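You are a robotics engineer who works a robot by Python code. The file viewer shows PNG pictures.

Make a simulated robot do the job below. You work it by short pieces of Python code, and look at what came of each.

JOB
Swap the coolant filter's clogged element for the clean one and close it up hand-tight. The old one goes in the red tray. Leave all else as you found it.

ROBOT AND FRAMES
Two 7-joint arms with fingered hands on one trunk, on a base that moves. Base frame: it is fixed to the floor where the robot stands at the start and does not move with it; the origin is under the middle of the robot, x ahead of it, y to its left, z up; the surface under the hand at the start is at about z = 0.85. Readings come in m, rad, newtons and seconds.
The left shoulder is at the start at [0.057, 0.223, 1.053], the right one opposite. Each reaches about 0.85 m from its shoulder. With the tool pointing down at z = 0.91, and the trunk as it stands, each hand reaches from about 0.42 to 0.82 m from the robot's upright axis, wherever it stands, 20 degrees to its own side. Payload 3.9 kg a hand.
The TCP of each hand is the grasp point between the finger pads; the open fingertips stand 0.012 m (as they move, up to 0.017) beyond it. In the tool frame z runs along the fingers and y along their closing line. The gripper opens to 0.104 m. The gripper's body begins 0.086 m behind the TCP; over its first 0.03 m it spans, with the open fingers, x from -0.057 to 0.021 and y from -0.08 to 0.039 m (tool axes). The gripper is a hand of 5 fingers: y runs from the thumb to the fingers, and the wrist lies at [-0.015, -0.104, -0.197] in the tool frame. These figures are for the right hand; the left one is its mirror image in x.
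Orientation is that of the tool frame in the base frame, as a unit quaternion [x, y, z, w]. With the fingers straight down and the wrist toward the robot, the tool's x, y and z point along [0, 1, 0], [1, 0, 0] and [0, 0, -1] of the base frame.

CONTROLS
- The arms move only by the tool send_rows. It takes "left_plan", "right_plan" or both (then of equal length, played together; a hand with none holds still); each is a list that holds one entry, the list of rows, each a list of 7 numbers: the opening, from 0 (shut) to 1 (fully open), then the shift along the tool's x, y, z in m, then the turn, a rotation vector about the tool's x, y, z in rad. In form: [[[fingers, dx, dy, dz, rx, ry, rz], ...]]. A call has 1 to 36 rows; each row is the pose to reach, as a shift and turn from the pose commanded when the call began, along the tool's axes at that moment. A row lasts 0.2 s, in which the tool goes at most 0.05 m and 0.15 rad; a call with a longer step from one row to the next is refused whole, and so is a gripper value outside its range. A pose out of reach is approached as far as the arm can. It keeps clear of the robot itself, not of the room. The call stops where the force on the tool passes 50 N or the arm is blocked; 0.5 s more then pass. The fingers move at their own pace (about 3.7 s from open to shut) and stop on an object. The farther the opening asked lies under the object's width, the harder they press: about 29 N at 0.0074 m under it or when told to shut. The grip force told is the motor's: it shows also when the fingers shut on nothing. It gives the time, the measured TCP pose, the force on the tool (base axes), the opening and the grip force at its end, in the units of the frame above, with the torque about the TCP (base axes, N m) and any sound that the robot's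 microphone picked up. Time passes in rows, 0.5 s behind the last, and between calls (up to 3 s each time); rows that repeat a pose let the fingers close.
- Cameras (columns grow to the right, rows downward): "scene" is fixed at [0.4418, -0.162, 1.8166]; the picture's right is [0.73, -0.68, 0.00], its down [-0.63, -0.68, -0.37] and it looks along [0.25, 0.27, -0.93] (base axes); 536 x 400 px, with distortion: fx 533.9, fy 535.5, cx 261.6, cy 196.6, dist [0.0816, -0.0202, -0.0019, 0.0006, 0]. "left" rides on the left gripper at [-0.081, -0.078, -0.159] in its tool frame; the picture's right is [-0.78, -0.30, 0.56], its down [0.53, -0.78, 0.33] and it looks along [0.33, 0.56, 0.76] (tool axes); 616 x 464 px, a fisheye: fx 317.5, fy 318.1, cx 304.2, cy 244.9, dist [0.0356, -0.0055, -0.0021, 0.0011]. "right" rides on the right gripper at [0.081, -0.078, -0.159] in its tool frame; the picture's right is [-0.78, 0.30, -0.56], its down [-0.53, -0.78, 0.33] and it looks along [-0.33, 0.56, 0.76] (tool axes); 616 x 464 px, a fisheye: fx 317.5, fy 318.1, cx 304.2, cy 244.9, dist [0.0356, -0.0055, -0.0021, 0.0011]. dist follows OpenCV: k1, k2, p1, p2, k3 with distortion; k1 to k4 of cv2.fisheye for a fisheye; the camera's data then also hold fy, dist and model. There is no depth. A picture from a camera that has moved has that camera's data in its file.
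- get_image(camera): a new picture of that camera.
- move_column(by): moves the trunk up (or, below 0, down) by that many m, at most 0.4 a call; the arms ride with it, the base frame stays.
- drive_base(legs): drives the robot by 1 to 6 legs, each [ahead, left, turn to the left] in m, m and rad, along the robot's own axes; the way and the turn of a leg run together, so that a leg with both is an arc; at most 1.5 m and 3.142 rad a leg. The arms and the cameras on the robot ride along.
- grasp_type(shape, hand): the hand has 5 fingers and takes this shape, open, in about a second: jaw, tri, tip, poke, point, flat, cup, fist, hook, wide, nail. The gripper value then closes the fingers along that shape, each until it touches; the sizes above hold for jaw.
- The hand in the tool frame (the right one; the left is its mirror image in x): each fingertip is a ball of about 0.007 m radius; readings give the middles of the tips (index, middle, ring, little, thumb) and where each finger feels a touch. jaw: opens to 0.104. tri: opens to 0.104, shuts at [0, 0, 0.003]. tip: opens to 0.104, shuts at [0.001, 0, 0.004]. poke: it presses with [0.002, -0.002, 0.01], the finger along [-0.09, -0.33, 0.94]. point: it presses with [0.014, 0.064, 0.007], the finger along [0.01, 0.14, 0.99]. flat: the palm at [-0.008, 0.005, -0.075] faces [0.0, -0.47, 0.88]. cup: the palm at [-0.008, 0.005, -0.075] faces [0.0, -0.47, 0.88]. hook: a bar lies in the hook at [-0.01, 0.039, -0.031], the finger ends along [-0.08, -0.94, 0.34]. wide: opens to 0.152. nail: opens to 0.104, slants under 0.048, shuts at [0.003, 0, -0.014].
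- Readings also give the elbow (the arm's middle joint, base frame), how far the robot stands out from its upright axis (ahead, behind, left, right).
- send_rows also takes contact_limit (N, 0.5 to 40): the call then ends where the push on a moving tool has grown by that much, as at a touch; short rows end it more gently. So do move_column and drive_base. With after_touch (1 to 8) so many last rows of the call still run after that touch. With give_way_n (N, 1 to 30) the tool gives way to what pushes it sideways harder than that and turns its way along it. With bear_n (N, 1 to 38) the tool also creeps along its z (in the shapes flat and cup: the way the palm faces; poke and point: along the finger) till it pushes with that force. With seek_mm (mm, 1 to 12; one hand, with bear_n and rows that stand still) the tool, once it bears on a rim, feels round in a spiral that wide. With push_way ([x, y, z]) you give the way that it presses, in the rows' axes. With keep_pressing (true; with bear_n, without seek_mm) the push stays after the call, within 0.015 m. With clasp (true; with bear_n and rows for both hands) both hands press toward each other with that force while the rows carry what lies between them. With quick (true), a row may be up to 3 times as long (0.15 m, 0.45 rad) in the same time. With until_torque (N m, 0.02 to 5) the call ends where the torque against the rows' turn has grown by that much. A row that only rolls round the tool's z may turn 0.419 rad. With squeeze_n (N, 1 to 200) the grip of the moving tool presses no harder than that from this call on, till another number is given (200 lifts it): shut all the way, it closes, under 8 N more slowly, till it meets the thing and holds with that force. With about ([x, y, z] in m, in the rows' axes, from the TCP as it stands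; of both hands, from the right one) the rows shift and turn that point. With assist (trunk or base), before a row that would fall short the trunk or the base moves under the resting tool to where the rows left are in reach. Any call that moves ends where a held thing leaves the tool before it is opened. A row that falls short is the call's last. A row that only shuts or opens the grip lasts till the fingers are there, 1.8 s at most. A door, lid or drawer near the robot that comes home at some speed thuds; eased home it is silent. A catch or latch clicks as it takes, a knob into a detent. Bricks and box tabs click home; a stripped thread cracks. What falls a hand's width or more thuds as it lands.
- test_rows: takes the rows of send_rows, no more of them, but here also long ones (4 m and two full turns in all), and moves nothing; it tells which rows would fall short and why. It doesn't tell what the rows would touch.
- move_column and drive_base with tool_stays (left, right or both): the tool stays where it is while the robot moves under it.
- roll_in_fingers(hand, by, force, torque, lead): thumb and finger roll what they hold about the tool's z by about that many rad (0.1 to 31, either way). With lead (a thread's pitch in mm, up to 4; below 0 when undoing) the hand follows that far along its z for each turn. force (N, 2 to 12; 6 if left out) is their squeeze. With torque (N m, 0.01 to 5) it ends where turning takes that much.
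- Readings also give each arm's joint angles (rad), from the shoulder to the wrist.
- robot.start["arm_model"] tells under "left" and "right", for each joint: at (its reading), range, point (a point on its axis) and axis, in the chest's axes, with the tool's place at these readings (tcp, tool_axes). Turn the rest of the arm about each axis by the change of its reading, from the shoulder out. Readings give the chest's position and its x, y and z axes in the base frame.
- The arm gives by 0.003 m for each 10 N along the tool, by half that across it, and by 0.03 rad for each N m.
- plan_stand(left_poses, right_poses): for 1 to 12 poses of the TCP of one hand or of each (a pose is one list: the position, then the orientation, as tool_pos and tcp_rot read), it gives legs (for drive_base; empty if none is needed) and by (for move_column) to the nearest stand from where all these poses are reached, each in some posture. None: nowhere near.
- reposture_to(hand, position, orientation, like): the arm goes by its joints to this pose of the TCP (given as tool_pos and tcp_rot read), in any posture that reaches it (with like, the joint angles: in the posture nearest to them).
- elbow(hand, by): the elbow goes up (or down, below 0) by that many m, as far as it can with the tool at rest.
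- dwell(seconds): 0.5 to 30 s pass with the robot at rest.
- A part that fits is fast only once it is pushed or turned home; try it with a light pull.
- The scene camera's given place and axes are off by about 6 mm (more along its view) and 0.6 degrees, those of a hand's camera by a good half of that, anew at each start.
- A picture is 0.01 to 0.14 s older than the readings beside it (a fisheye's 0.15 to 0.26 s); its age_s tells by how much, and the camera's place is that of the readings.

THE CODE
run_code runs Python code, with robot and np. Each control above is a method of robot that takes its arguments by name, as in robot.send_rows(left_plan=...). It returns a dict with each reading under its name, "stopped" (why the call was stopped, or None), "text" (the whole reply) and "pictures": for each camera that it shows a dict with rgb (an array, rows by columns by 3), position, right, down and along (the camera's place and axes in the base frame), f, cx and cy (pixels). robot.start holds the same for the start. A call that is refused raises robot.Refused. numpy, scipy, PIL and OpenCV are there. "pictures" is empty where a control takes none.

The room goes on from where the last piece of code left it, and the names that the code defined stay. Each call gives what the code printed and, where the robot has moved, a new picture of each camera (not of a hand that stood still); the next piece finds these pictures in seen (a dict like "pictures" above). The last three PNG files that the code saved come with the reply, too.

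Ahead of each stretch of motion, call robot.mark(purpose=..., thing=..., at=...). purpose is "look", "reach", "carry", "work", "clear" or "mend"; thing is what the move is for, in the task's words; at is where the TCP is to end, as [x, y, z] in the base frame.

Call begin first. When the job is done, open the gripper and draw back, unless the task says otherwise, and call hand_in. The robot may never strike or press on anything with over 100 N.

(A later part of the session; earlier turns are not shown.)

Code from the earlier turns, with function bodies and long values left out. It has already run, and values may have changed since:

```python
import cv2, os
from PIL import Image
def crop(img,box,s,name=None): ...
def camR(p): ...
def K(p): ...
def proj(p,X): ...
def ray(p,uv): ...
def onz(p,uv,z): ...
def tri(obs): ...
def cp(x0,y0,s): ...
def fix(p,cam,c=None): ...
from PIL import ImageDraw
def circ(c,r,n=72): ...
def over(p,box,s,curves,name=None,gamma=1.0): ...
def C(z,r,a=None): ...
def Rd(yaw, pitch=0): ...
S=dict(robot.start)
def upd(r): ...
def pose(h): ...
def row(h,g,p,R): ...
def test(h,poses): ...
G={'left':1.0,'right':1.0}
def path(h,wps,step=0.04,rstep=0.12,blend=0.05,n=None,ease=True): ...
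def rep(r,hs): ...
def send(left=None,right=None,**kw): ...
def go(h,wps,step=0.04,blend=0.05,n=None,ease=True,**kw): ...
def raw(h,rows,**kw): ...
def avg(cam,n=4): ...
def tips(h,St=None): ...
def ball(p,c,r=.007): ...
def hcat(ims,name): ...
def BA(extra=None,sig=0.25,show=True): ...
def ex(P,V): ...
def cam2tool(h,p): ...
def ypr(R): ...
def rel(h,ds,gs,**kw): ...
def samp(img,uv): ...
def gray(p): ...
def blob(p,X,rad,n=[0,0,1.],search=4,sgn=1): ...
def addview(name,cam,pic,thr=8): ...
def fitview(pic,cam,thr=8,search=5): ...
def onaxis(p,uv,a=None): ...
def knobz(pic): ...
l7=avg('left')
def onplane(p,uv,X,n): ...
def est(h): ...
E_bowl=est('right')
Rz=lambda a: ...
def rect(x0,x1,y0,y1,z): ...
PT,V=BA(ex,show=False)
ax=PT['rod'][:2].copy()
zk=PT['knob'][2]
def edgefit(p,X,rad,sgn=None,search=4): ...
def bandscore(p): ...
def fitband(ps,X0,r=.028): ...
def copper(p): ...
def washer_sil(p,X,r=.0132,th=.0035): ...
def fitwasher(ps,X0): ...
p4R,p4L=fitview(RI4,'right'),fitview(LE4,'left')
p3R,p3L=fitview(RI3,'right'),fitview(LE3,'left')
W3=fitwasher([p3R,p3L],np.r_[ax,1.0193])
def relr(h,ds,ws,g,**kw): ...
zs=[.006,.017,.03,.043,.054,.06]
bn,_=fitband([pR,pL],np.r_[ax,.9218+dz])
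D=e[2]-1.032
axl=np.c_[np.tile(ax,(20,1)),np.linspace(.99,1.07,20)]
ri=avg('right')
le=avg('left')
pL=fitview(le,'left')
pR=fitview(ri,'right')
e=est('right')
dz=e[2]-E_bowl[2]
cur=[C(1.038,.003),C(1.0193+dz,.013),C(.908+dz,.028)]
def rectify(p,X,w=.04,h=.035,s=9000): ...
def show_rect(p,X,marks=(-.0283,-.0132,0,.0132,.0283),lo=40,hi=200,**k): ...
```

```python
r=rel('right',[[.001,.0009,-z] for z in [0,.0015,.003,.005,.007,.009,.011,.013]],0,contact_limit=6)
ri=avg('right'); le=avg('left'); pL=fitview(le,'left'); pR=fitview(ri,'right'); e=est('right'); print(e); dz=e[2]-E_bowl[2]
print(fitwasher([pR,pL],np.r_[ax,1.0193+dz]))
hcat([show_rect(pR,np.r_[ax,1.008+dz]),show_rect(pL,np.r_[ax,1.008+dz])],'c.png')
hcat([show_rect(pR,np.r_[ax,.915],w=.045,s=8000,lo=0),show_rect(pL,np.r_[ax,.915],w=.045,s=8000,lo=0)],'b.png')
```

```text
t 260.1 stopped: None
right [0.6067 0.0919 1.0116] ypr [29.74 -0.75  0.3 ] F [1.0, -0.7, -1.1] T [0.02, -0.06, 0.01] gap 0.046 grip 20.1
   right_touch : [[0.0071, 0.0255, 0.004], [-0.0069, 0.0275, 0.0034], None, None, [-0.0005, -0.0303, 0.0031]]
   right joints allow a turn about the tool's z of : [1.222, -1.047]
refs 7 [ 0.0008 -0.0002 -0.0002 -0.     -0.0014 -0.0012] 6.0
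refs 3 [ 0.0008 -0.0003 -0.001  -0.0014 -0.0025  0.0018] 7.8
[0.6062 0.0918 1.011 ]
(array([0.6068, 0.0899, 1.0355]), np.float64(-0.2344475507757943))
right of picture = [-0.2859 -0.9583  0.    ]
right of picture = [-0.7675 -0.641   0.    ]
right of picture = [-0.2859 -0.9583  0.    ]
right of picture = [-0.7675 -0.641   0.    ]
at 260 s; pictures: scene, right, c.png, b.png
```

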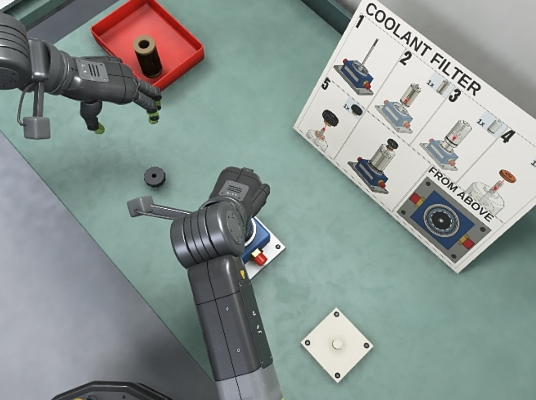

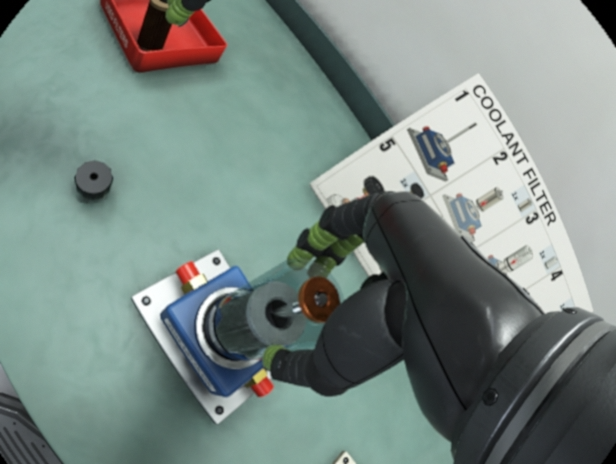

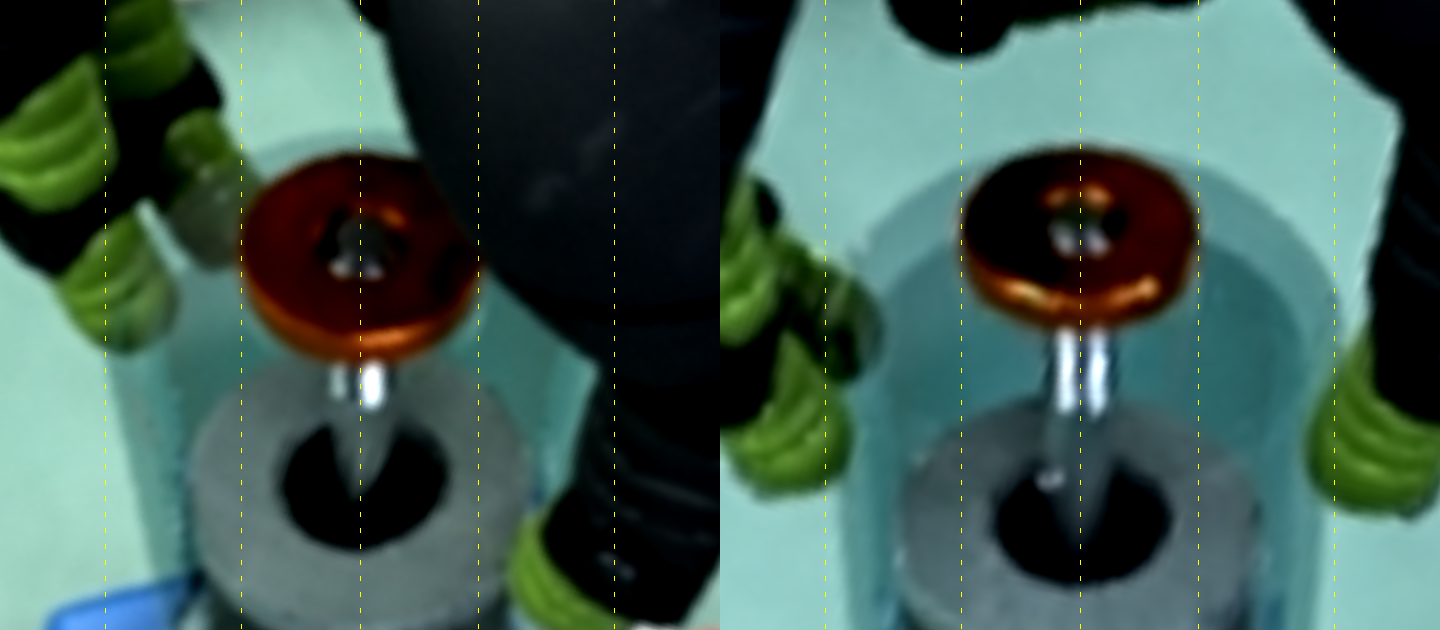

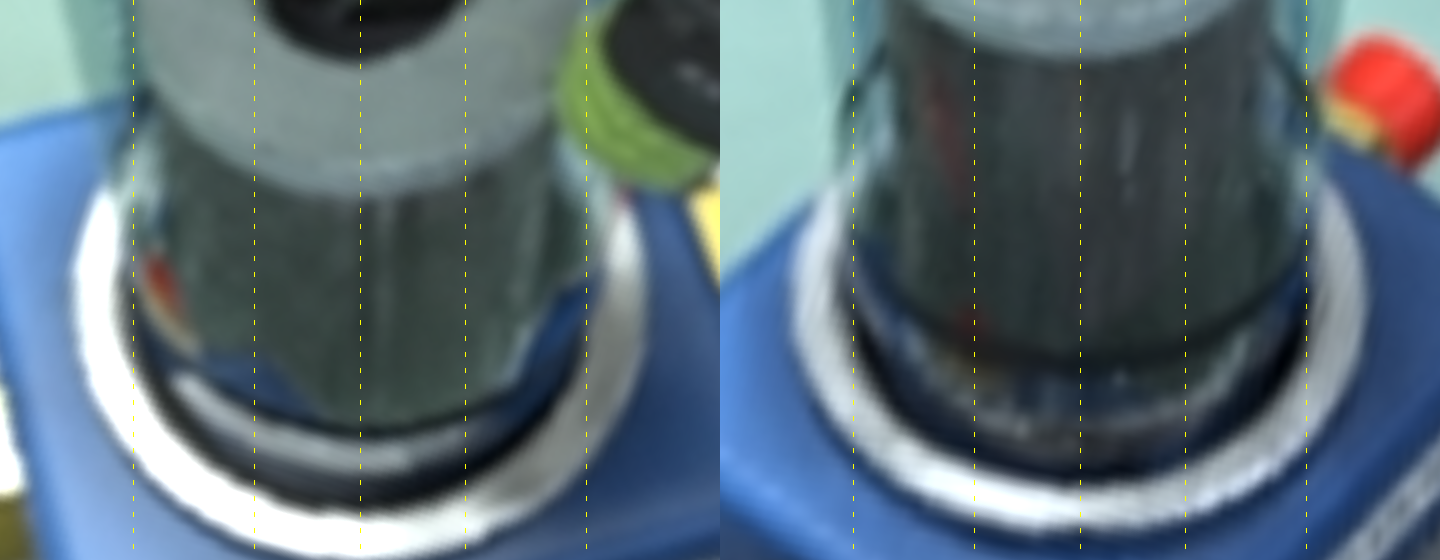

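```python
robot.mark(purpose='work',thing='filter bowl',at=[0.606,0.091,0.995])
r=rel('right',[[0,0,-z] for z in [.003,.006,.008,.010,.012,.014,.016,.018,.020,.022]],0,contact_limit=12)
ri=avg('right'); le=avg('left'); pL=fitview(le,'left'); pR=fitview(ri,'right'); e=est('right'); print(e,E_bowl); dz=e[2]-E_bowl[2]
print(fitwasher([pR,pL],np.r_[ax,1.0193+dz]),W3)
hcat([show_rect(pL,np.r_[ax,.975],w=.045,h=.075,s=7000,lo=0),show_rect(p3L,np.r_[ax,.975],w=.045,h=.075,s=7000,lo=0)],'c.png')
```

```text
t 262.5 stopped: None
right [0.6064 0.0927 0.9941] ypr [29.74 -0.91  0.26] F [2.4, -0.6, 8.3] T [-0.06, 0.07, 0.01] gap 0.0463 grip 19.5
   right_touch : [[0.0069, 0.0268, 0.0044], [-0.0071, 0.027, 0.0029], None, None, [0.0017, -0.0298, 0.0037]]
   right joints allow a turn about the tool's z of : [1.222, -1.047]
refs 7 [ 0.0007 -0.0001 -0.0003 -0.0003 -0.0014 -0.001 ] 4.3
refs 3 [ 0.0008 -0.0002 -0.001  -0.0007 -0.0028  0.0023] 7.9
[0.606  0.0923 0.9936] [0.6064 0.0912 0.9953]
(array([0.6072, 0.09  , 1.0183]), np.float64(-0.19863490564884378)) (array([0.6068, 0.0901, 1.018 ]), np.float64(-0.19186838623894215))
right of picture = [-0.7669 -0.6418  0.    ]
right of picture = [-0.7702 -0.6378  0.    ]
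at 262 s; pictures: scene, right, c.png
```

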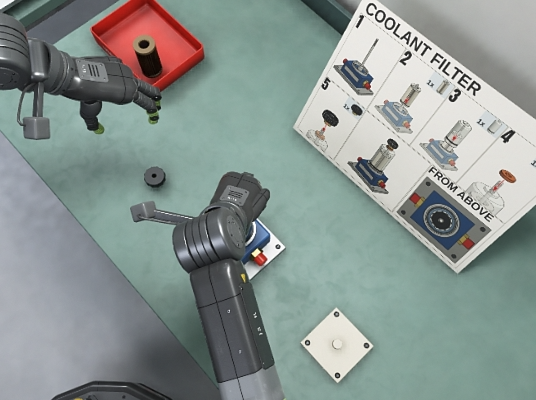

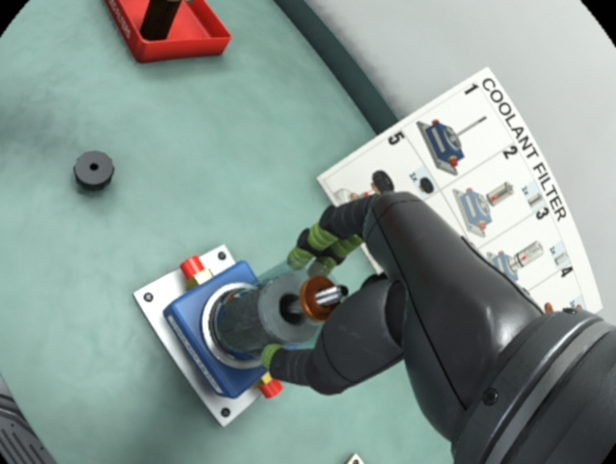

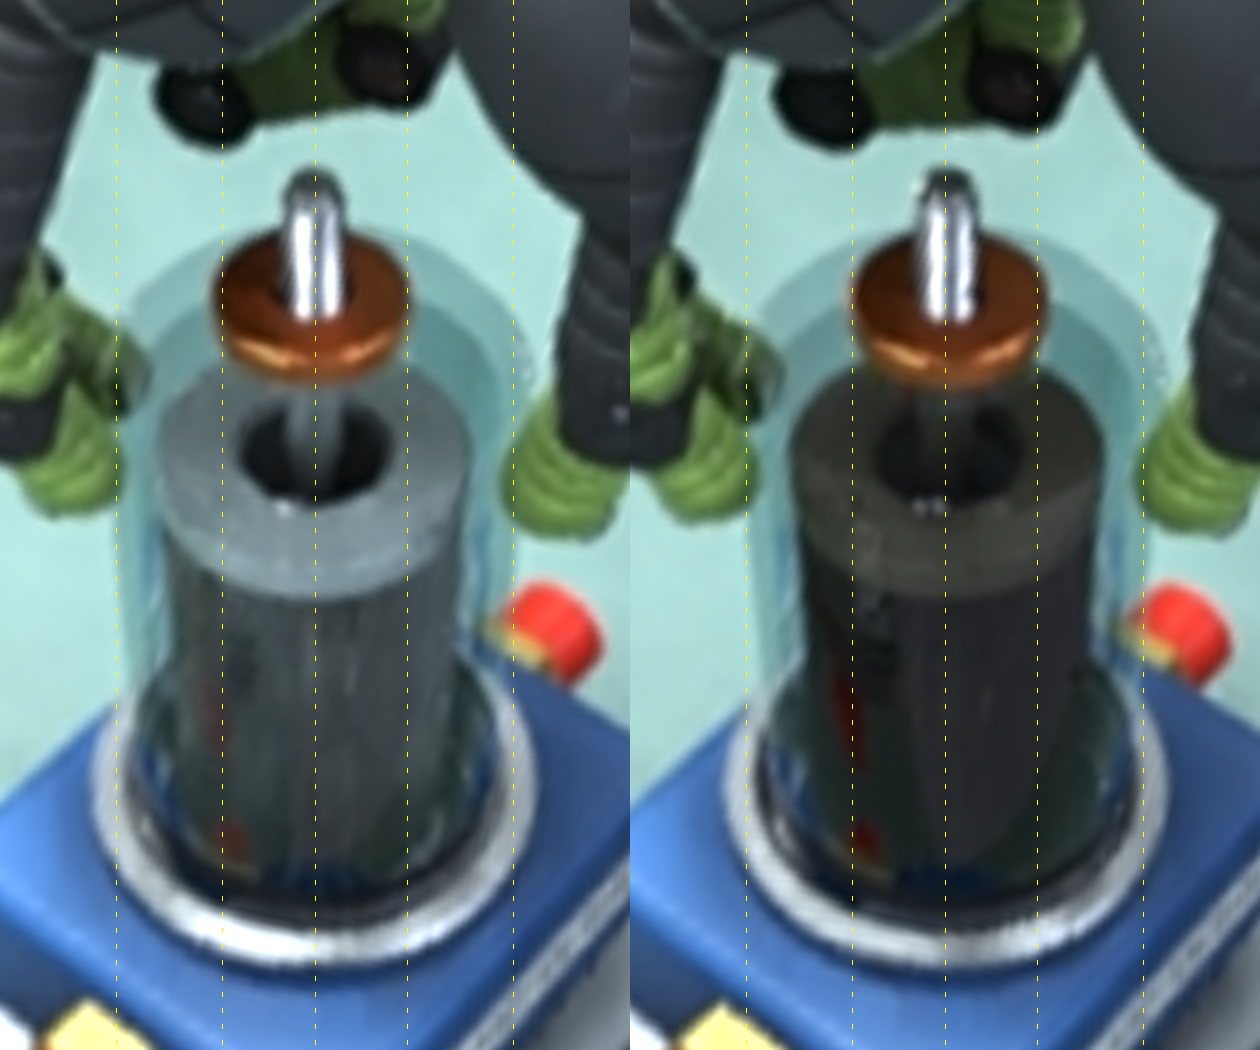

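```python
sc=avg('scene'); pS=fitview(sc,'scene'); Kx=np.array([.570,.289,.874])
obs=[(p,blob(p,Kx,.0038,search=6)[0]) for p in (pL,pR,pS,V['l10'])]
Kx,res=tri(obs); print(Kx,res)
robot.mark(purpose='clear',thing='filter bowl',at=[0.54,-0.15,1.09])
r=rel('right',[[0,0,z] for z in [.003,.008,.022,.042,.062,.075]],[.72,.75,.78,.8,.8,.8])
robot.mark(purpose='reach',thing='filter knob',at=[float(Kx[0]),float(Kx[1]),float(Kx[2])-.002])
r=upd(robot.grasp_type(shape='tip',hand='left')); G['left']=1.0
pl=path('left',[([Kx[0],Kx[1],Kx[2]+.028],Rd(0),.6)],step=.022); pl.append(pl[-1])
pr=path('right',[([.60,.06,1.085],Rd(30),.8),([.54,-.15,1.09],Rd(30),.8)],n=len(pl))
r=send(left=pl,right=pr)
le=avg('left'); pL=fitview(le,'left'); e=est('left'); print(e); T=tips('left')
print(onz(pL,blob(pL,Kx,.0038,search=6)[0],Kx[2]))
over(pL,(260,230,420,400),5,[C(Kx[2],.0185,Kx),C(Kx[2]-.013,.0195,Kx),ball(pL,T[0]),ball(pL,T[4])],'c.png',.7)
```

```text
refs 8 [-0.      0.      0.0002  0.0002  0.0005  0.0008] 2.5
[0.5689 0.2889 0.8752] [array([0.1, 0.1]), array([-0.3, -0.6]), array([0.3, 0. ]), array([0.3, 0.1])]
t 264.1 stopped: None
right [0.6071 0.0923 1.0656] ypr [29.84 -0.6   0.34] F [0.2, 0.5, 0.5] T [0.03, -0.02, 0.0] gap 0.0851 grip 0.0
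   right joints allow a turn about the tool's z of : [1.047, -0.873]
t 267.9 stopped: None
left [0.5687 0.2875 0.9026] ypr [ 0.   -0.08 -0.08] F [0.8, 0.0, -0.4] T [0.02, 0.0, 0.03] gap 0.062 grip 0.1
right [ 0.54   -0.1516  1.0872] ypr [30.1  -0.14  0.21] F [0.5, -0.4, -0.9] T [-0.01, 0.01, -0.02] gap 0.0851 grip 0.1
   left joints allow a turn about the tool's z of : [2.443, -2.793]
   right joints allow a turn about the tool's z of : [2.443, -1.571]
refs 2 [-0.0004 -0.0001 -0.0008 -0.0028  0.001   0.0015] 5.1
[0.5674 0.287  0.9016]
[0.5689 0.2886 0.8752]
at 268 s; pictures: scene, right, left, c.png
```

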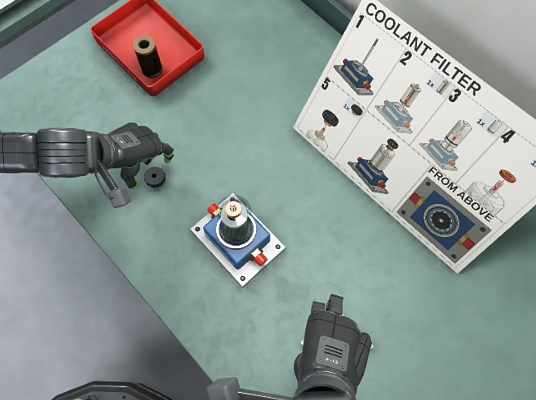

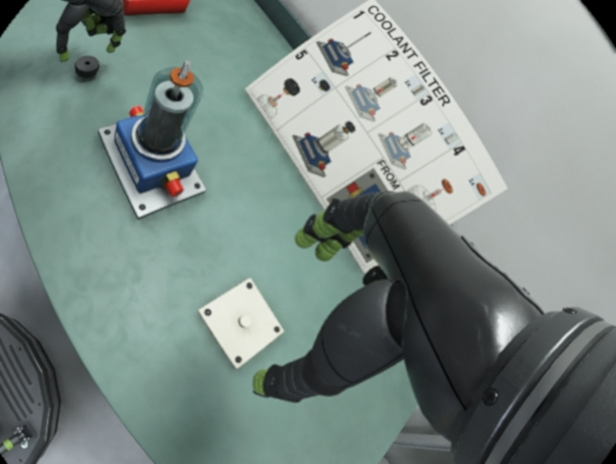

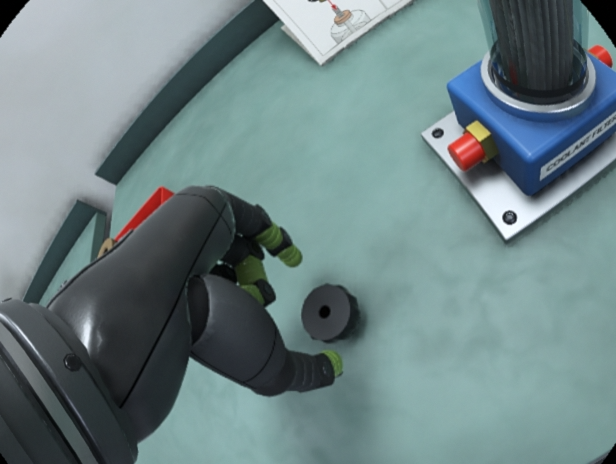

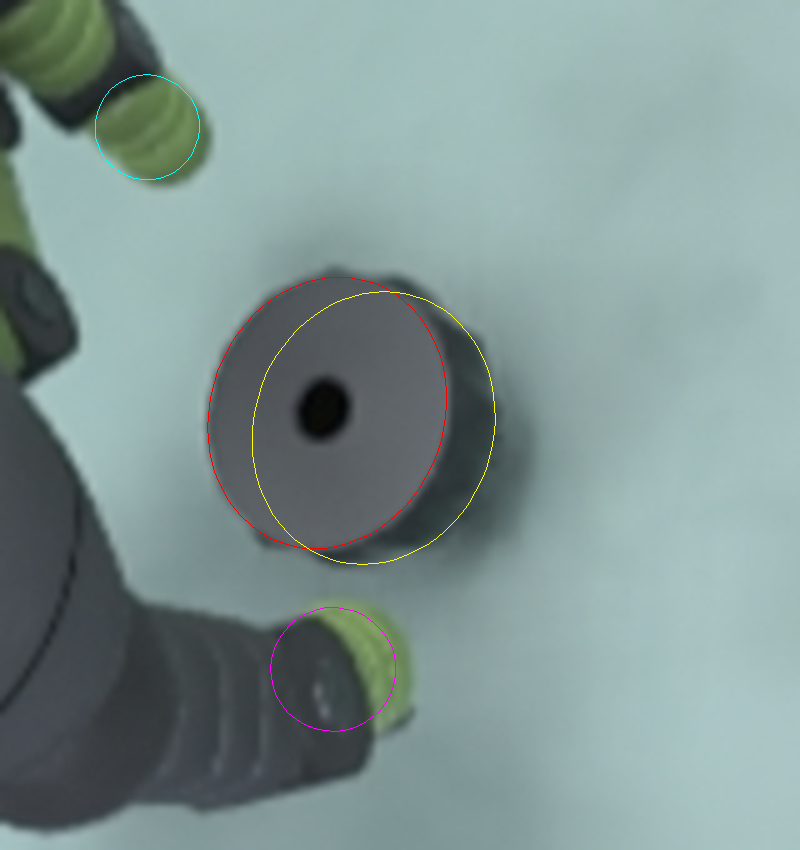

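```python
tgt=np.array([.5695,.289,.873]); d=tgt-e; d[:2]*=.7
r=rel('left',[d*f for f in [.2,.5,.8,1,1]],[.6,.58,.56,.55,.55])
le=avg('left'); e=est('left'); pL=fix(le,'left'); uv=blob(pL,Kx,.0038,search=7)[0]; print(e,uv)
d=onz(pL,uv,Kx[2])-onz(pL,(303.0,304.4),Kx[2]); print('offset by picture',d,'by readings',tgt-e)
d=.35*(d+(tgt-e)); 
r=rel('left',[d]*3,0,squeeze_n=10); print(r['left_fingertips'])
le=avg('left'); LK=le; E_k=est('left'); print(E_k,blob(fix(le,'left'),Kx,.0038,search=7)[0])
hcat([over(le,(260,250,380,370),6,[],None,.5),over(l7,(260,250,380,370),6,[],None,.5)],'c.png')
```

```text
t 269.1 stopped: None
left [0.5686 0.2887 0.8739] ypr [ 0.   -0.08 -0.08] F [0.6, -0.3, 0.2] T [-0.03, 0.0, 0.03] gap 0.0564 grip 0.0
   left joints allow a turn about the tool's z of : [2.618, -2.793]
[0.5681 0.2884 0.8739] [305.2715 303.5878]
offset by picture [-0.0003 -0.0016  0.    ] by readings [ 0.0014  0.0006 -0.0009]
t 271.2 stopped: None
left [0.5695 0.2899 0.8749] ypr [ 0.   -0.08 -0.08] F [0.3, -0.5, -0.2] T [-0.02, -0.01, 0.01] gap 0.0364 grip 10.0
   left_mean force : [-0.02, -0.06, 0.02]
   left_touch : [[0.0006, 0.0201, 0.0043], None, None, None, [-0.0014, -0.0215, 0.0029]]
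   right_mean force : [0.06, -0.04, 0.15]
   left joints allow a turn about the tool's z of : [2.443, -2.793]
[[-0.0004, 0.0243, 0.0038], [0.0089, -0.0041, -0.0558], [0.0254, -0.0077, -0.0639], [0.036, -0.006, -0.069], [0.0004, -0.0268, 0.0031]]
[0.5692 0.2895 0.8743] [306.036  305.6281]
at 271 s; pictures: scene, left, c.png
```

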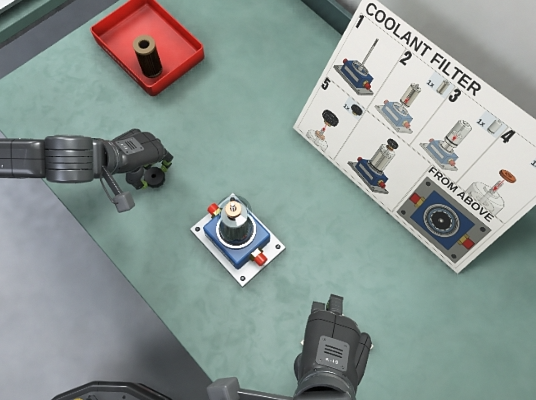

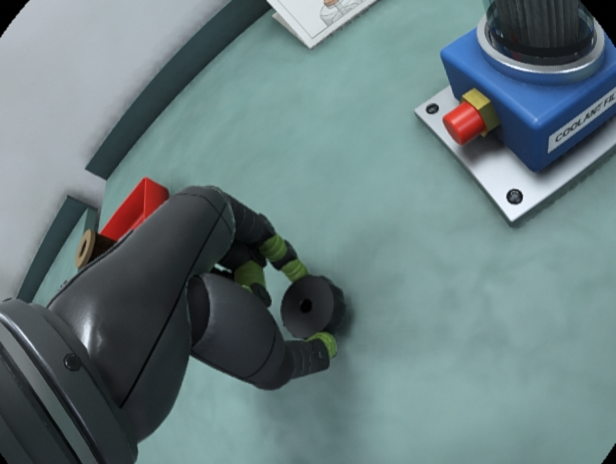

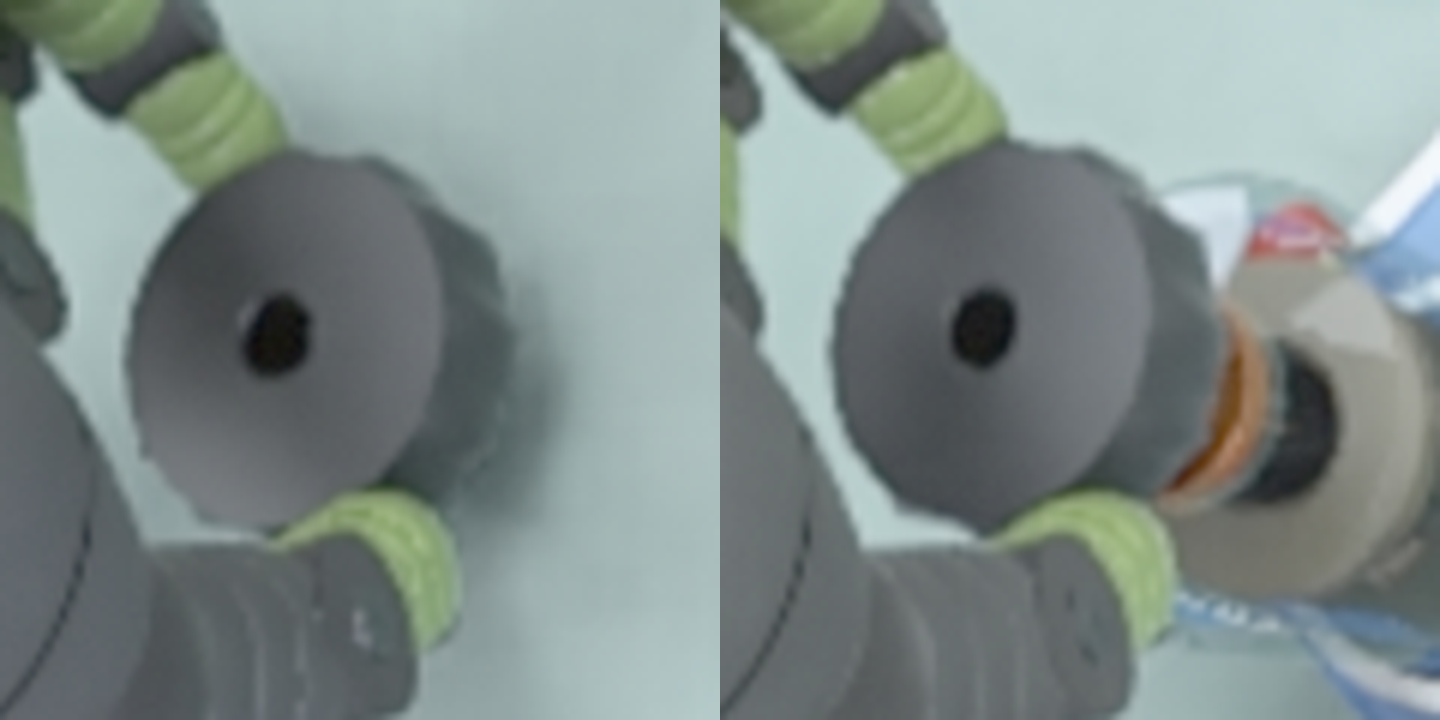

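```python
robot.mark(purpose='carry',thing='filter knob',at=[0.6065,0.091,1.048])
p0,_=pose('left')
pl=path('left',[(p0+[0,0,.06],None,0),([.585,.20,1.088],Rd(0),0),([ax[0]+.0006,ax[1]+.0007,1.088],Rd(0),0),([ax[0]+.0006,ax[1]+.0007,1.070],None,0)],step=.028,blend=.05); pl+=[pl[-1]]
r=send(left=pl)
le=avg('left'); ri=avg('right'); sc=avg('scene'); pL=fitview(le,'left'); pR=fitview(ri,'right'); pS=fitview(sc,'scene'); e=est('left'); print(e)
X=np.r_[ax,e[2]+.001]
print(onz(pL,blob(pL,X,.0038,search=7)[0],X[2]))
cur=[C(X[2],.0185),C(X[2]-.013,.0195),C(1.038,.003),C(X[2]-.0245,.009)]
cc=proj(pR,X)[0].astype(int); cs=proj(pS,X)[0].astype(int)
hcat([over(pL,(260,250,380,370),5,cur,None,.5),over(pR,(cc[0]-35,cc[1]-30,cc[0]+35,cc[1]+55),8,cur,None,.6),over(pS,(cs[0]-25,cs[1]-25,cs[0]+25,cs[1]+35),8,cur,None,.6)],'c.png')
```

```text
t 275.4 stopped: None
left [0.6078 0.0913 1.0679] ypr [-0.   -0.08  0.08] F [0.4, -0.3, -0.3] T [-0.01, 0.0, 0.01] gap 0.0364 grip 9.8
   left_touch : [[0.0, 0.0192, 0.0041], None, None, None, [-0.002, -0.0212, 0.0025]]
   left joints allow a turn about the tool's z of : [1.745, -1.571]
refs 9 [ 0.0001  0.0002 -0.0002 -0.0005 -0.0006 -0.0008] 2.1
refs 8 [-0.0002  0.0002 -0.001   0.0006 -0.0021  0.0008] 17.2
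refs 6 [0.     0.     0.0002 0.0004 0.0006 0.0014] 1.3
[0.6076 0.0915 1.0676]
[0.6069 0.0913 1.0686]
at 275 s; pictures: scene, left, c.png
```

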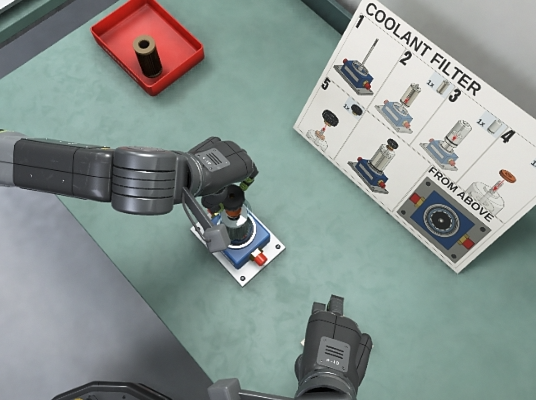

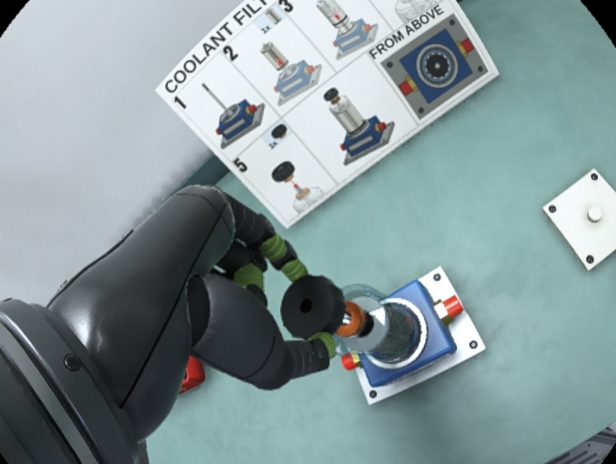

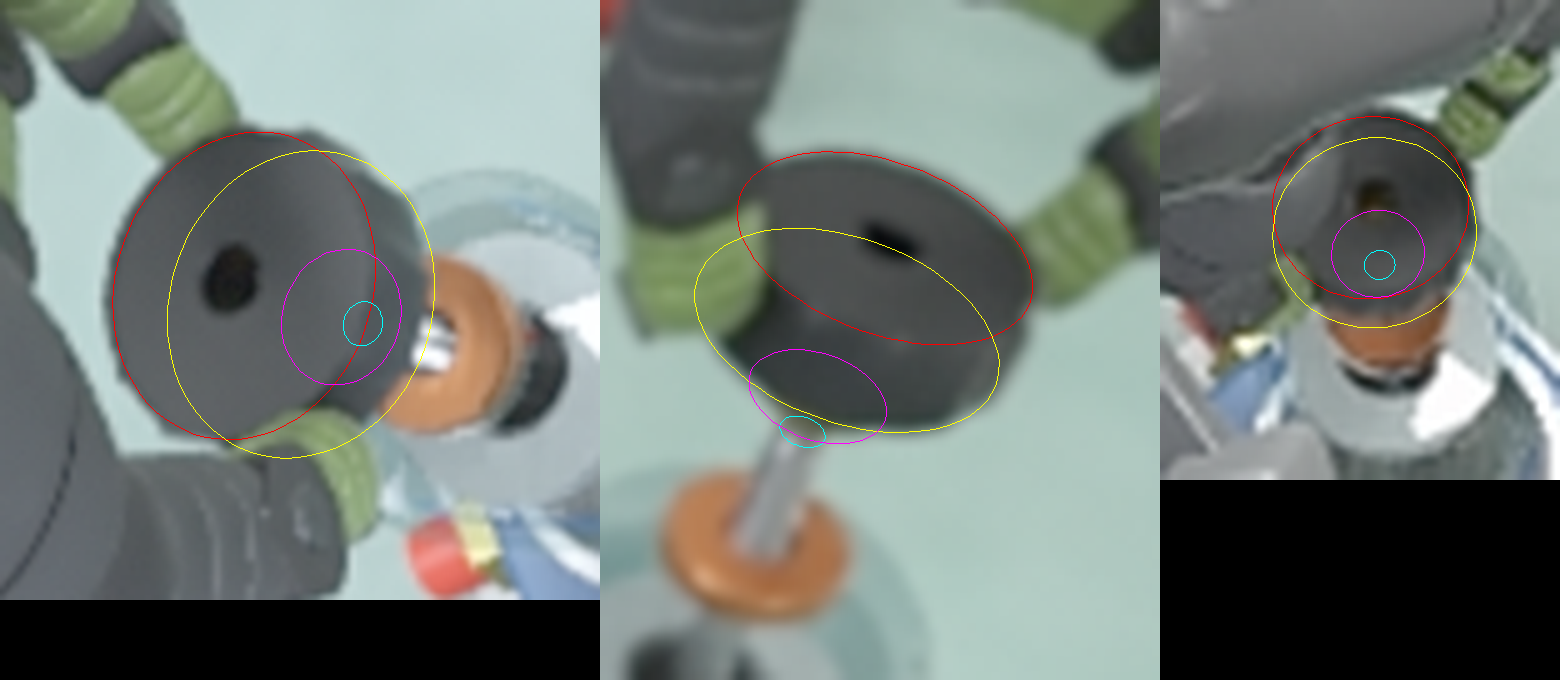

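```python
obs=[(p,blob(p,X,.0038,search=6)[0]) for p in (pL,pR,pS)]; print(tri(obs))
mk=(-.0195,-.004,0,.004,.0195)
pK=fix(LK,'left'); XK=onz(pK,(306.04,305.63),E_k[2]+.001)
hcat([show_rect(p,XX-[0,0,.012],marks=mk,w=.028,h=.035,lo=0,hi=130) for p,XX in ((pL,X),(pR,X),(pK,XK))],'c.png')
hcat([over(le,(260,250,380,370),6,[],None,.5),over(LK,(260,250,380,370),6,[],None,.5)],'b.png')
```

```text
(array([0.608 , 0.0925, 1.0671]), [array([-0.7, -0.4]), array([0.2, 0.3]), array([-0.2,  0.2])])
right of picture = [ 0.7324 -0.6809  0.    ]
right of picture = [ 0.7743 -0.6328  0.    ]
right of picture = [ 0.7313 -0.6821  0.    ]
at 275 s; pictures: c.png, b.png
```

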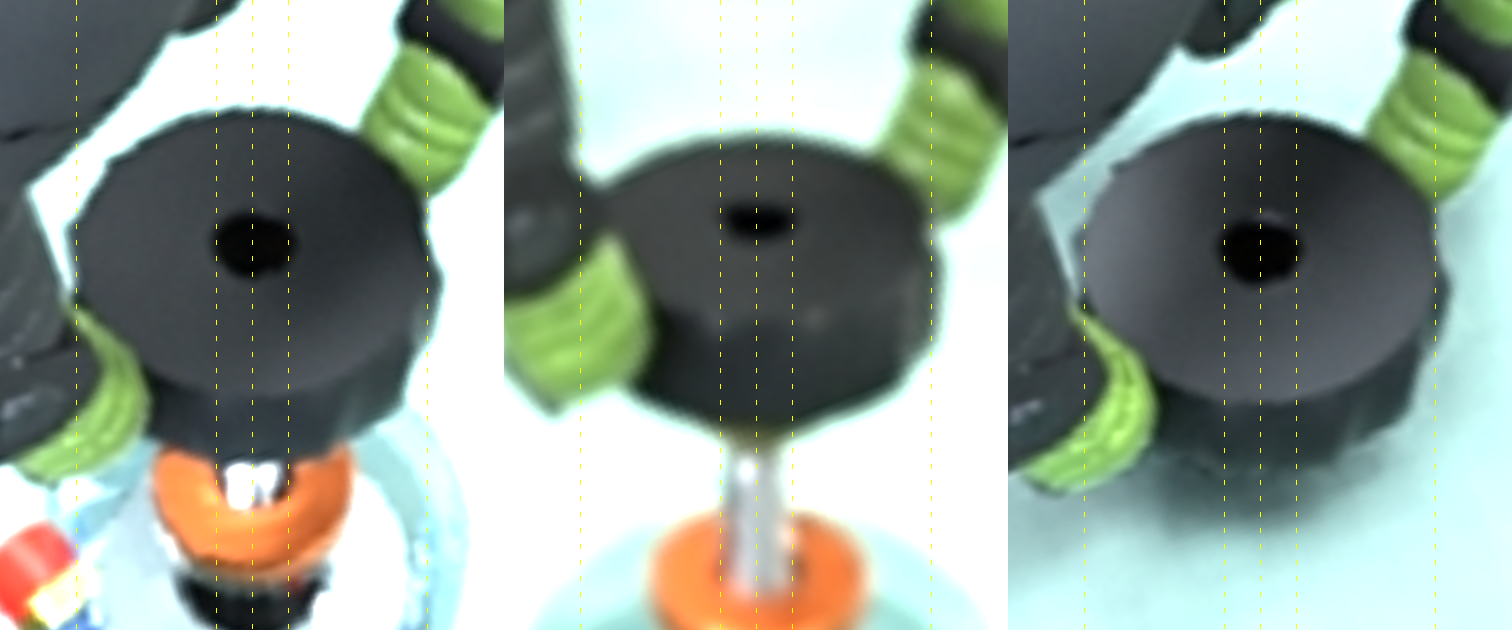

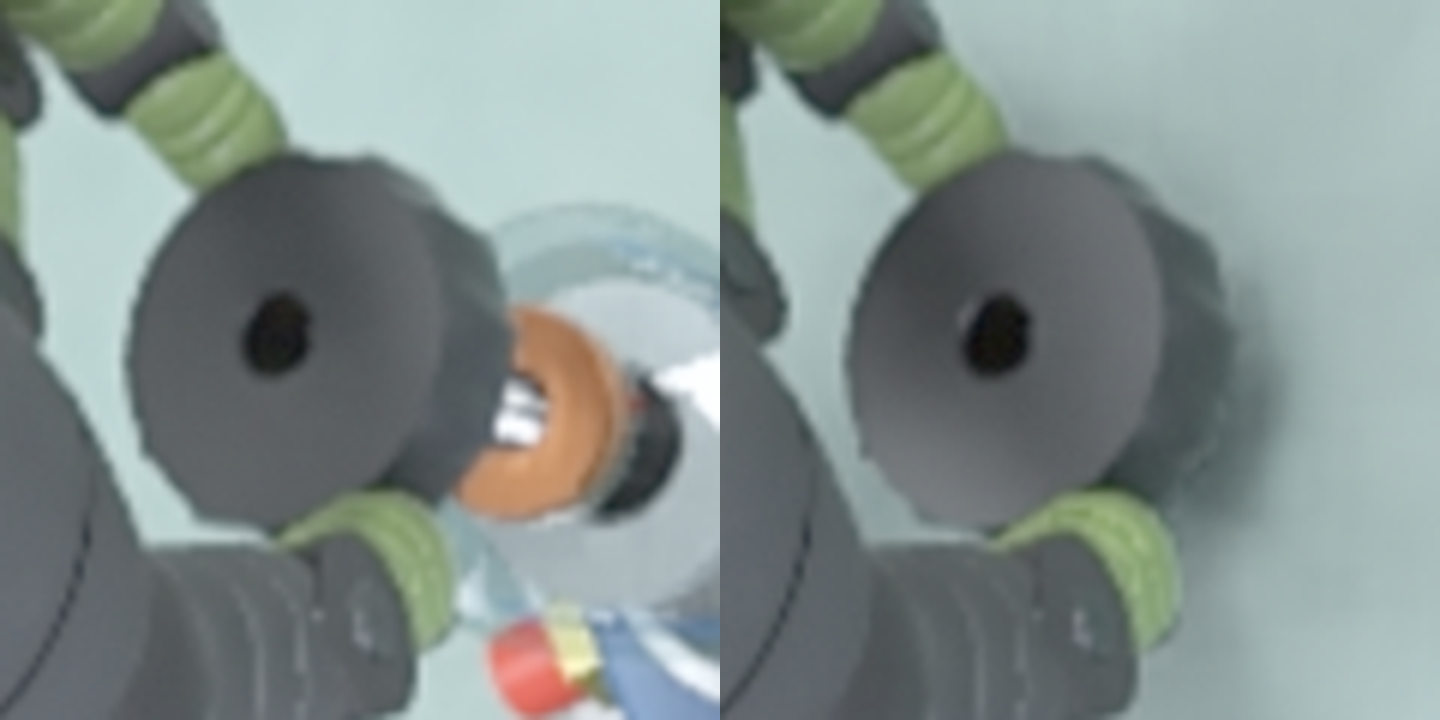

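```python
r=rel('left',[[-.0011,-.0011,-z] for z in [.001,.003,.005,.007,.009,.011,.013,.015,.017,.019,.021,.023,.025]],0,contact_limit=4)
def look_knob(show=True):
    global le,ri,sc,pL,pR,pS,e
    le=avg('left'); ri=avg('right'); sc=avg('scene'); pL=fitview(le,'left'); pR=fitview(ri,'right'); pS=fitview(sc,'scene'); e=est('left'); print('tcp',e)
    X=np.r_[ax,e[2]+.001]
    uv=blob(pL,X,.0038,search=7)[0]; Xa=onaxis(pL,uv); print('knob',onz(pL,uv,X[2]),'on axis',Xa,'over seat',Xa[2]-zk,uv)
    if show: hcat([show_rect(p,np.r_[ax,1.035],marks=mk,w=.028,h=.035,lo=0,hi=170) for p in (pL,pR,pS)],'c.png')
look_knob()
```

```text
t 278.4 stopped: stopped in row 12 (left hand): the force on the tool changed by as much as was asked; the commanded pose now lies on the row's line, as far along as the tool got
left [0.6067 0.0906 1.0493] ypr [-0.   -0.08  0.08] F [1.6, -0.2, 0.7] T [-0.05, 0.0, 0.03] gap 0.0341 grip 10.0
   left_touch : [[-0.0001, 0.0202, 0.0042], None, None, None, [-0.0012, -0.0212, 0.0028]]
   left joints allow a turn about the tool's z of : [1.92, -1.571]
   stopped in row 12 (left hand) : the force on the tool changed by as much as was asked; the commanded pose now lies on the row's line, as far along as the tool got
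refs 9 [-0.0003  0.0006 -0.0002 -0.0002  0.0006 -0.0002] 4.2
refs 8 [-0.0002  0.0001 -0.0012  0.0003 -0.0021  0.0006] 18.7
refs 7 [ 0.      0.     -0.0002  0.0006  0.0008  0.0023] 8.6
tcp [0.6061 0.0904 1.0488]
knob [0.605  0.0899 1.0498] on axis [0.6058 0.0908 1.0482] over seat 0.004288610277347171 [306.186  304.9055]
right of picture = [ 0.727  -0.6866  0.    ]
right of picture = [ 0.7747 -0.6323  0.    ]
right of picture = [ 0.8368 -0.5475  0.    ]
at 278 s; pictures: scene, left, c.png
```

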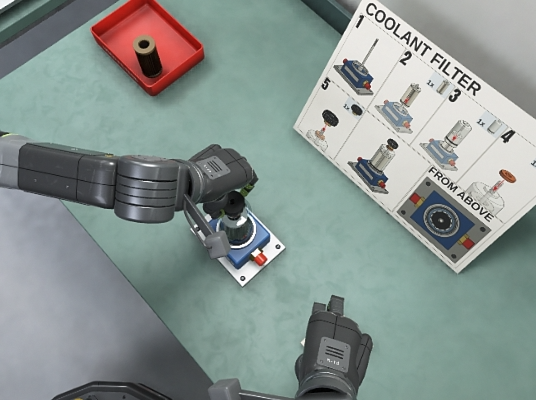

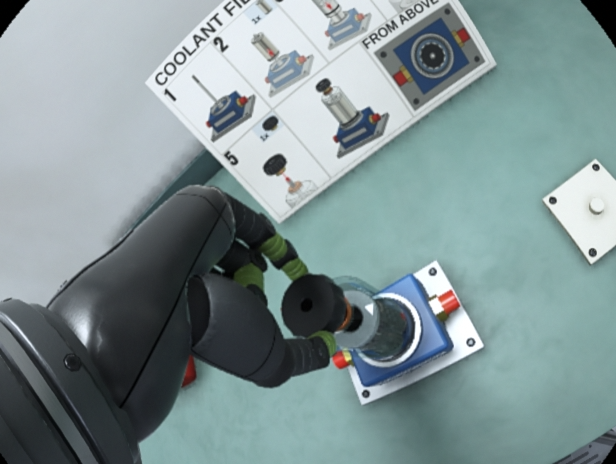

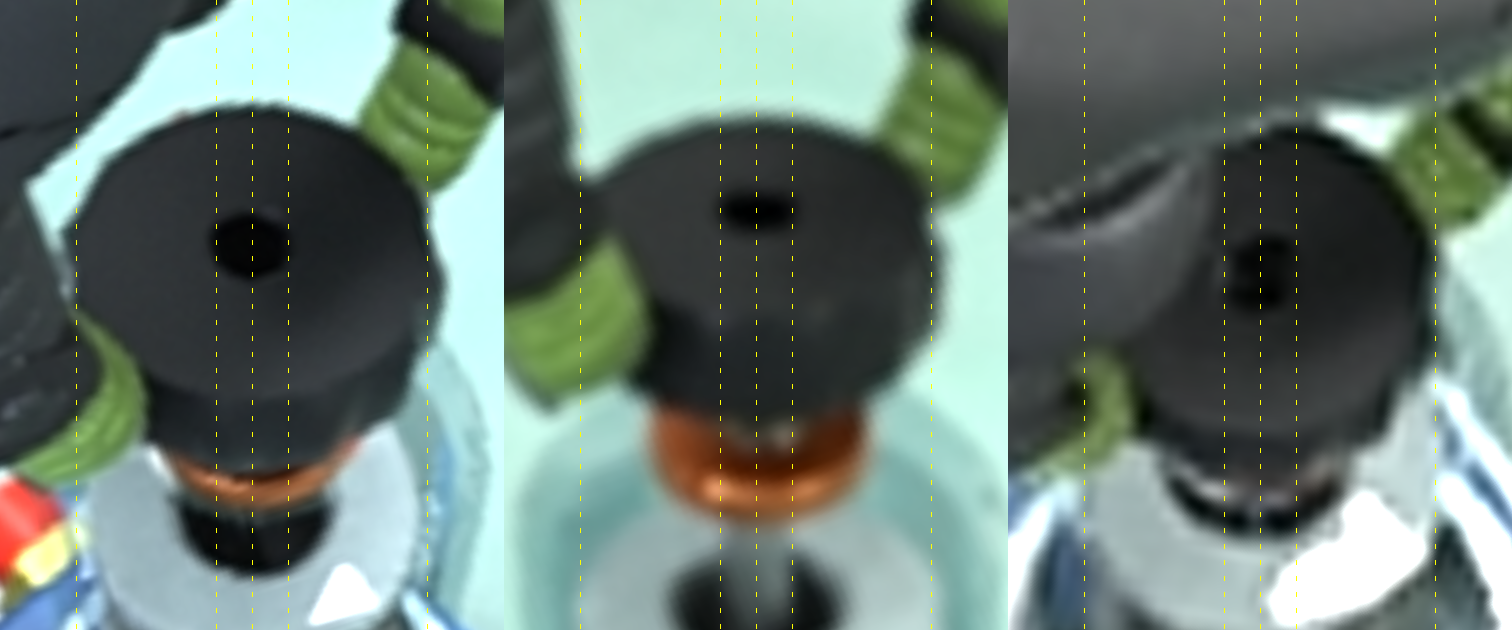

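```python
robot.mark(purpose='work',thing='filter knob',at=[0.6065,0.0905,1.044])
def knob_r():
    uv=blob(pR,np.r_[ax,1.046],.0038,search=5)[0]; print('right cam',onaxis(pR,uv),uv)
knob_r()
r=upd(robot.roll_in_fingers(hand='left',by=9.4,force=8,lead=1.2,torque=.25)); rep(r,['left']); tot2=r['fingers rolled']
look_knob(); knob_r()
```

```text
right cam [0.6062 0.0905 1.0491] [190.4189  53.1633]
t 310.6 stopped: None
left [0.6061 0.091  1.0489] ypr [-0.   -0.08  0.08] F [0.1, 0.1, 0.2] T [-0.02, -0.01, -0.01] gap 0.0435 grip 0.0
   fingers rolled : 9.407
   strokes : 16
refs 9 [ 0.      0.      0.0005 -0.0009  0.0004  0.0009] 5.0
refs 8 [-0.0002  0.0002 -0.0011  0.0004 -0.0021  0.0012] 18.1
refs 7 [ 0.0002  0.0001  0.0003 -0.0014  0.0002 -0.0035] 106.5
tcp [0.6051 0.0909 1.0483]
knob [0.604  0.0888 1.0493] on axis [0.6059 0.0908 1.0456] over seat 0.0016837217406731053 [307.5606 304.4815]
right of picture = [ 0.7244 -0.6894  0.    ]
right of picture = [ 0.7741 -0.6331  0.    ]
right of picture = [ 0.8371 -0.5471  0.    ]
right cam [0.606  0.0906 1.0462] [189.4869  55.4712]
at 311 s; pictures: scene, left, c.png
```

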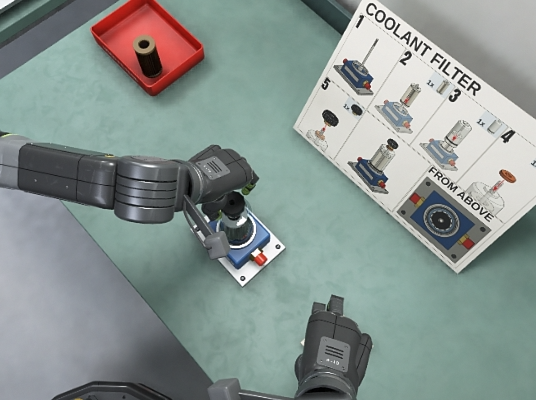

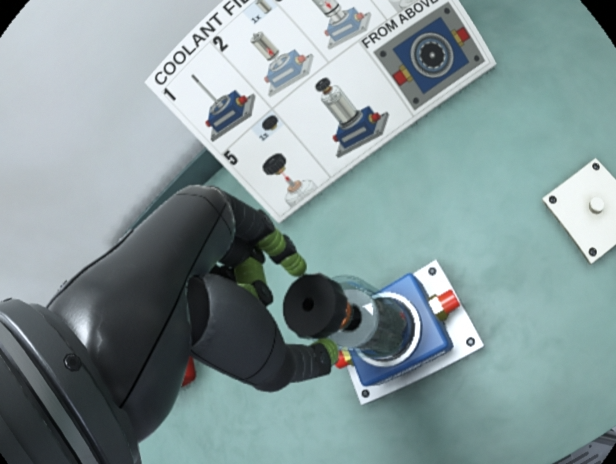

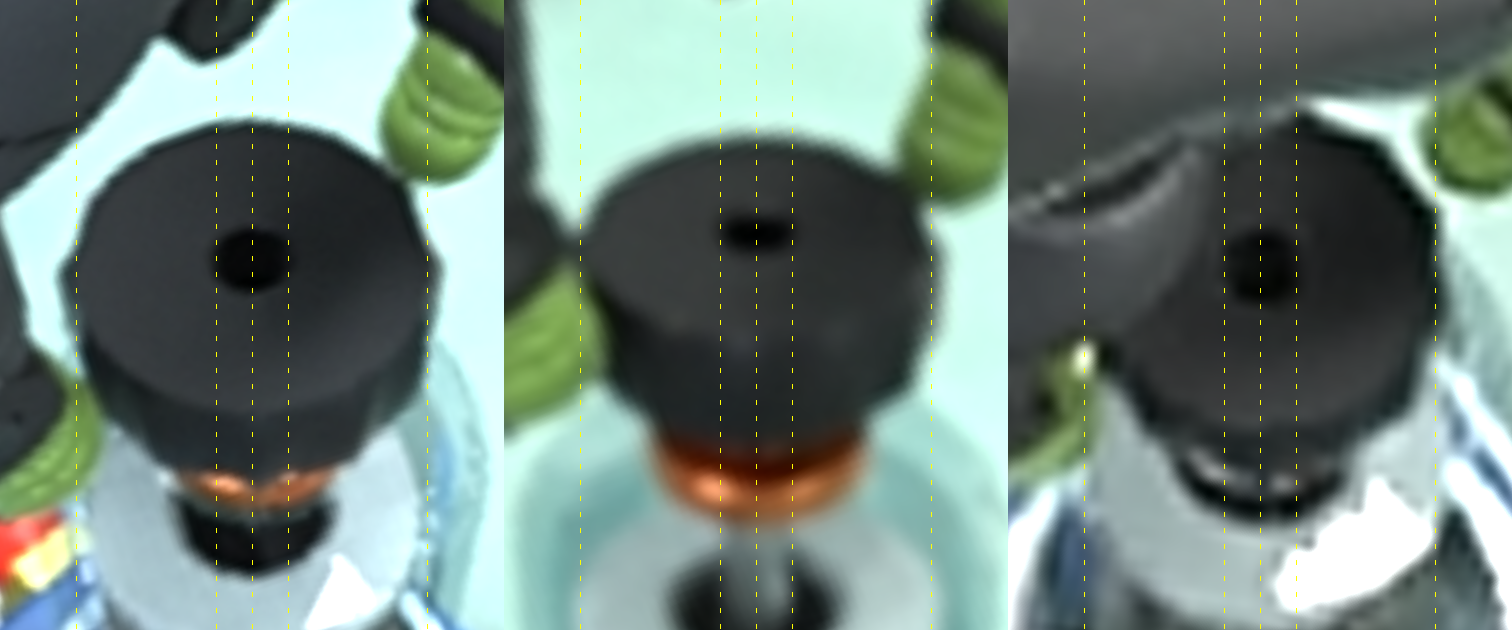

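```python
g=S['left_finger_gap']/.104
r=rel('left',[[.0005,0,-.0045]],g)
r=upd(robot.roll_in_fingers(hand='left',by=17,force=8,lead=1.2,torque=.25)); rep(r,['left']); tot2+=r['fingers rolled']; print(r['text'])
look_knob(); knob_r()
```

```text
t 311.2 stopped: None
left [0.6076 0.0908 1.0444] ypr [-0.   -0.08  0.08] F [0.1, 0.3, -0.2] T [-0.03, -0.01, -0.02] gap 0.043 grip 0.0
   left joints allow a turn about the tool's z of : [1.92, -1.571]
t 377.5 stopped: the twist at the wrist rose to the torque asked for
left [0.6085 0.0894 1.0426] ypr [-65.65   0.2    0.16] F [0.4, 0.6, 0.5] T [0.01, -0.01, 0.01] gap 0.0463 grip 0.0
   left_mean force : [-0.19, 0.04, -0.01]
   right_mean force : [0.07, 0.06, 0.01]
   fingers rolled : 14.05
   strokes : 26
time_s: 377.5
left_tool_pos: [0.6085, 0.0894, 1.0426]
left_tcp_rot: [0.978, 0.211, 0.001, -0.002]
left_force: [0.4, 0.6, 0.5]
left_mean force: [-0.19, 0.04, -0.01]
left_torque: [0.01, -0.01, 0.01]
left_finger_gap: 0.0463
left_grip_force: 0.0
left_shape: tip
left_fingertips: [[-0.0002, 0.0312, 0.0037], [0.0083, -0.0039, -0.0474], [0.0248, -0.0055, -0.0569], [0.0366, -0.0079, -0.064], [0.0, -0.0312, 0.003]]
left_joint angles: [1.904, 0.457, -1.213, 1.14, 1.791, -1.433, -0.405]
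left_elbow: [0.3532, 0.3522, 1.111]
right_tool_pos: [0.5406, -0.1537, 1.0855]
right_tcp_rot: [0.499, 0.866, 0.002, -0.001]
right_force: [-0.3, 0.1, 0.5]
right_mean force: [0.07, 0.06, 0.01]
right_torque: [0.02, -0.02, 0.01]
right_finger_gap: 0.0851
right_grip_force: 0.0
right_shape: tri
right_fingertips: [[0.0092, 0.0481, 0.0038], [-0.0076, 0.0492, 0.0042], [-0.0248, -0.0079, -0.0553], [-0.0359, -0.0082, -0.0622], [0.001, -0.0495, 0.0025]]
right_joint angles: [2.145, 0.763, -1.398, 1.639, 1.655, -1.396, 0.417]
right_elbow: [0.2864, -0.4336, 1.1542]
trunk travel left (down, up): [-0.176, 0.215]
robot x, y, heading: [0.0019, -0.0004, -0.003]
stands out: [0.674, 0.423, 0.428, 0.508]
chest position: [0.0202, -0.0015, 1.0589]
chest axes: [[0.986, 0.0001, -0.167], [0.0, 1.0, 0.0004], [0.167, -0.0004, 0.986]]
fingers rolled: 14.05
strokes: 26
stopped: the twist at the wrist rose to the torque asked for
refs 9 [ 0.     -0.0001 -0.0002 -0.0014  0.0016 -0.0009] 3.0
refs 8 [-0.0001  0.0002 -0.0011  0.0005 -0.002   0.0011] 16.6
refs 7 [0.     0.     0.0003 0.0003 0.0005 0.0012] 1.9
tcp [0.6076 0.0901 1.0418]
knob [0.6066 0.0904 1.0428] on axis [0.6061 0.0906 1.0435] over seat -0.00041129770150716283 [305.324 305.243]
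right of picture = [-0.3171 -0.9484  0.    ]
right of picture = [ 0.7737 -0.6335  0.    ]
right of picture = [ 0.8369 -0.5474  0.    ]
right cam [0.6063 0.0904 1.0441] [189.3073  57.2546]
at 377 s; pictures: scene, left, c.png
```

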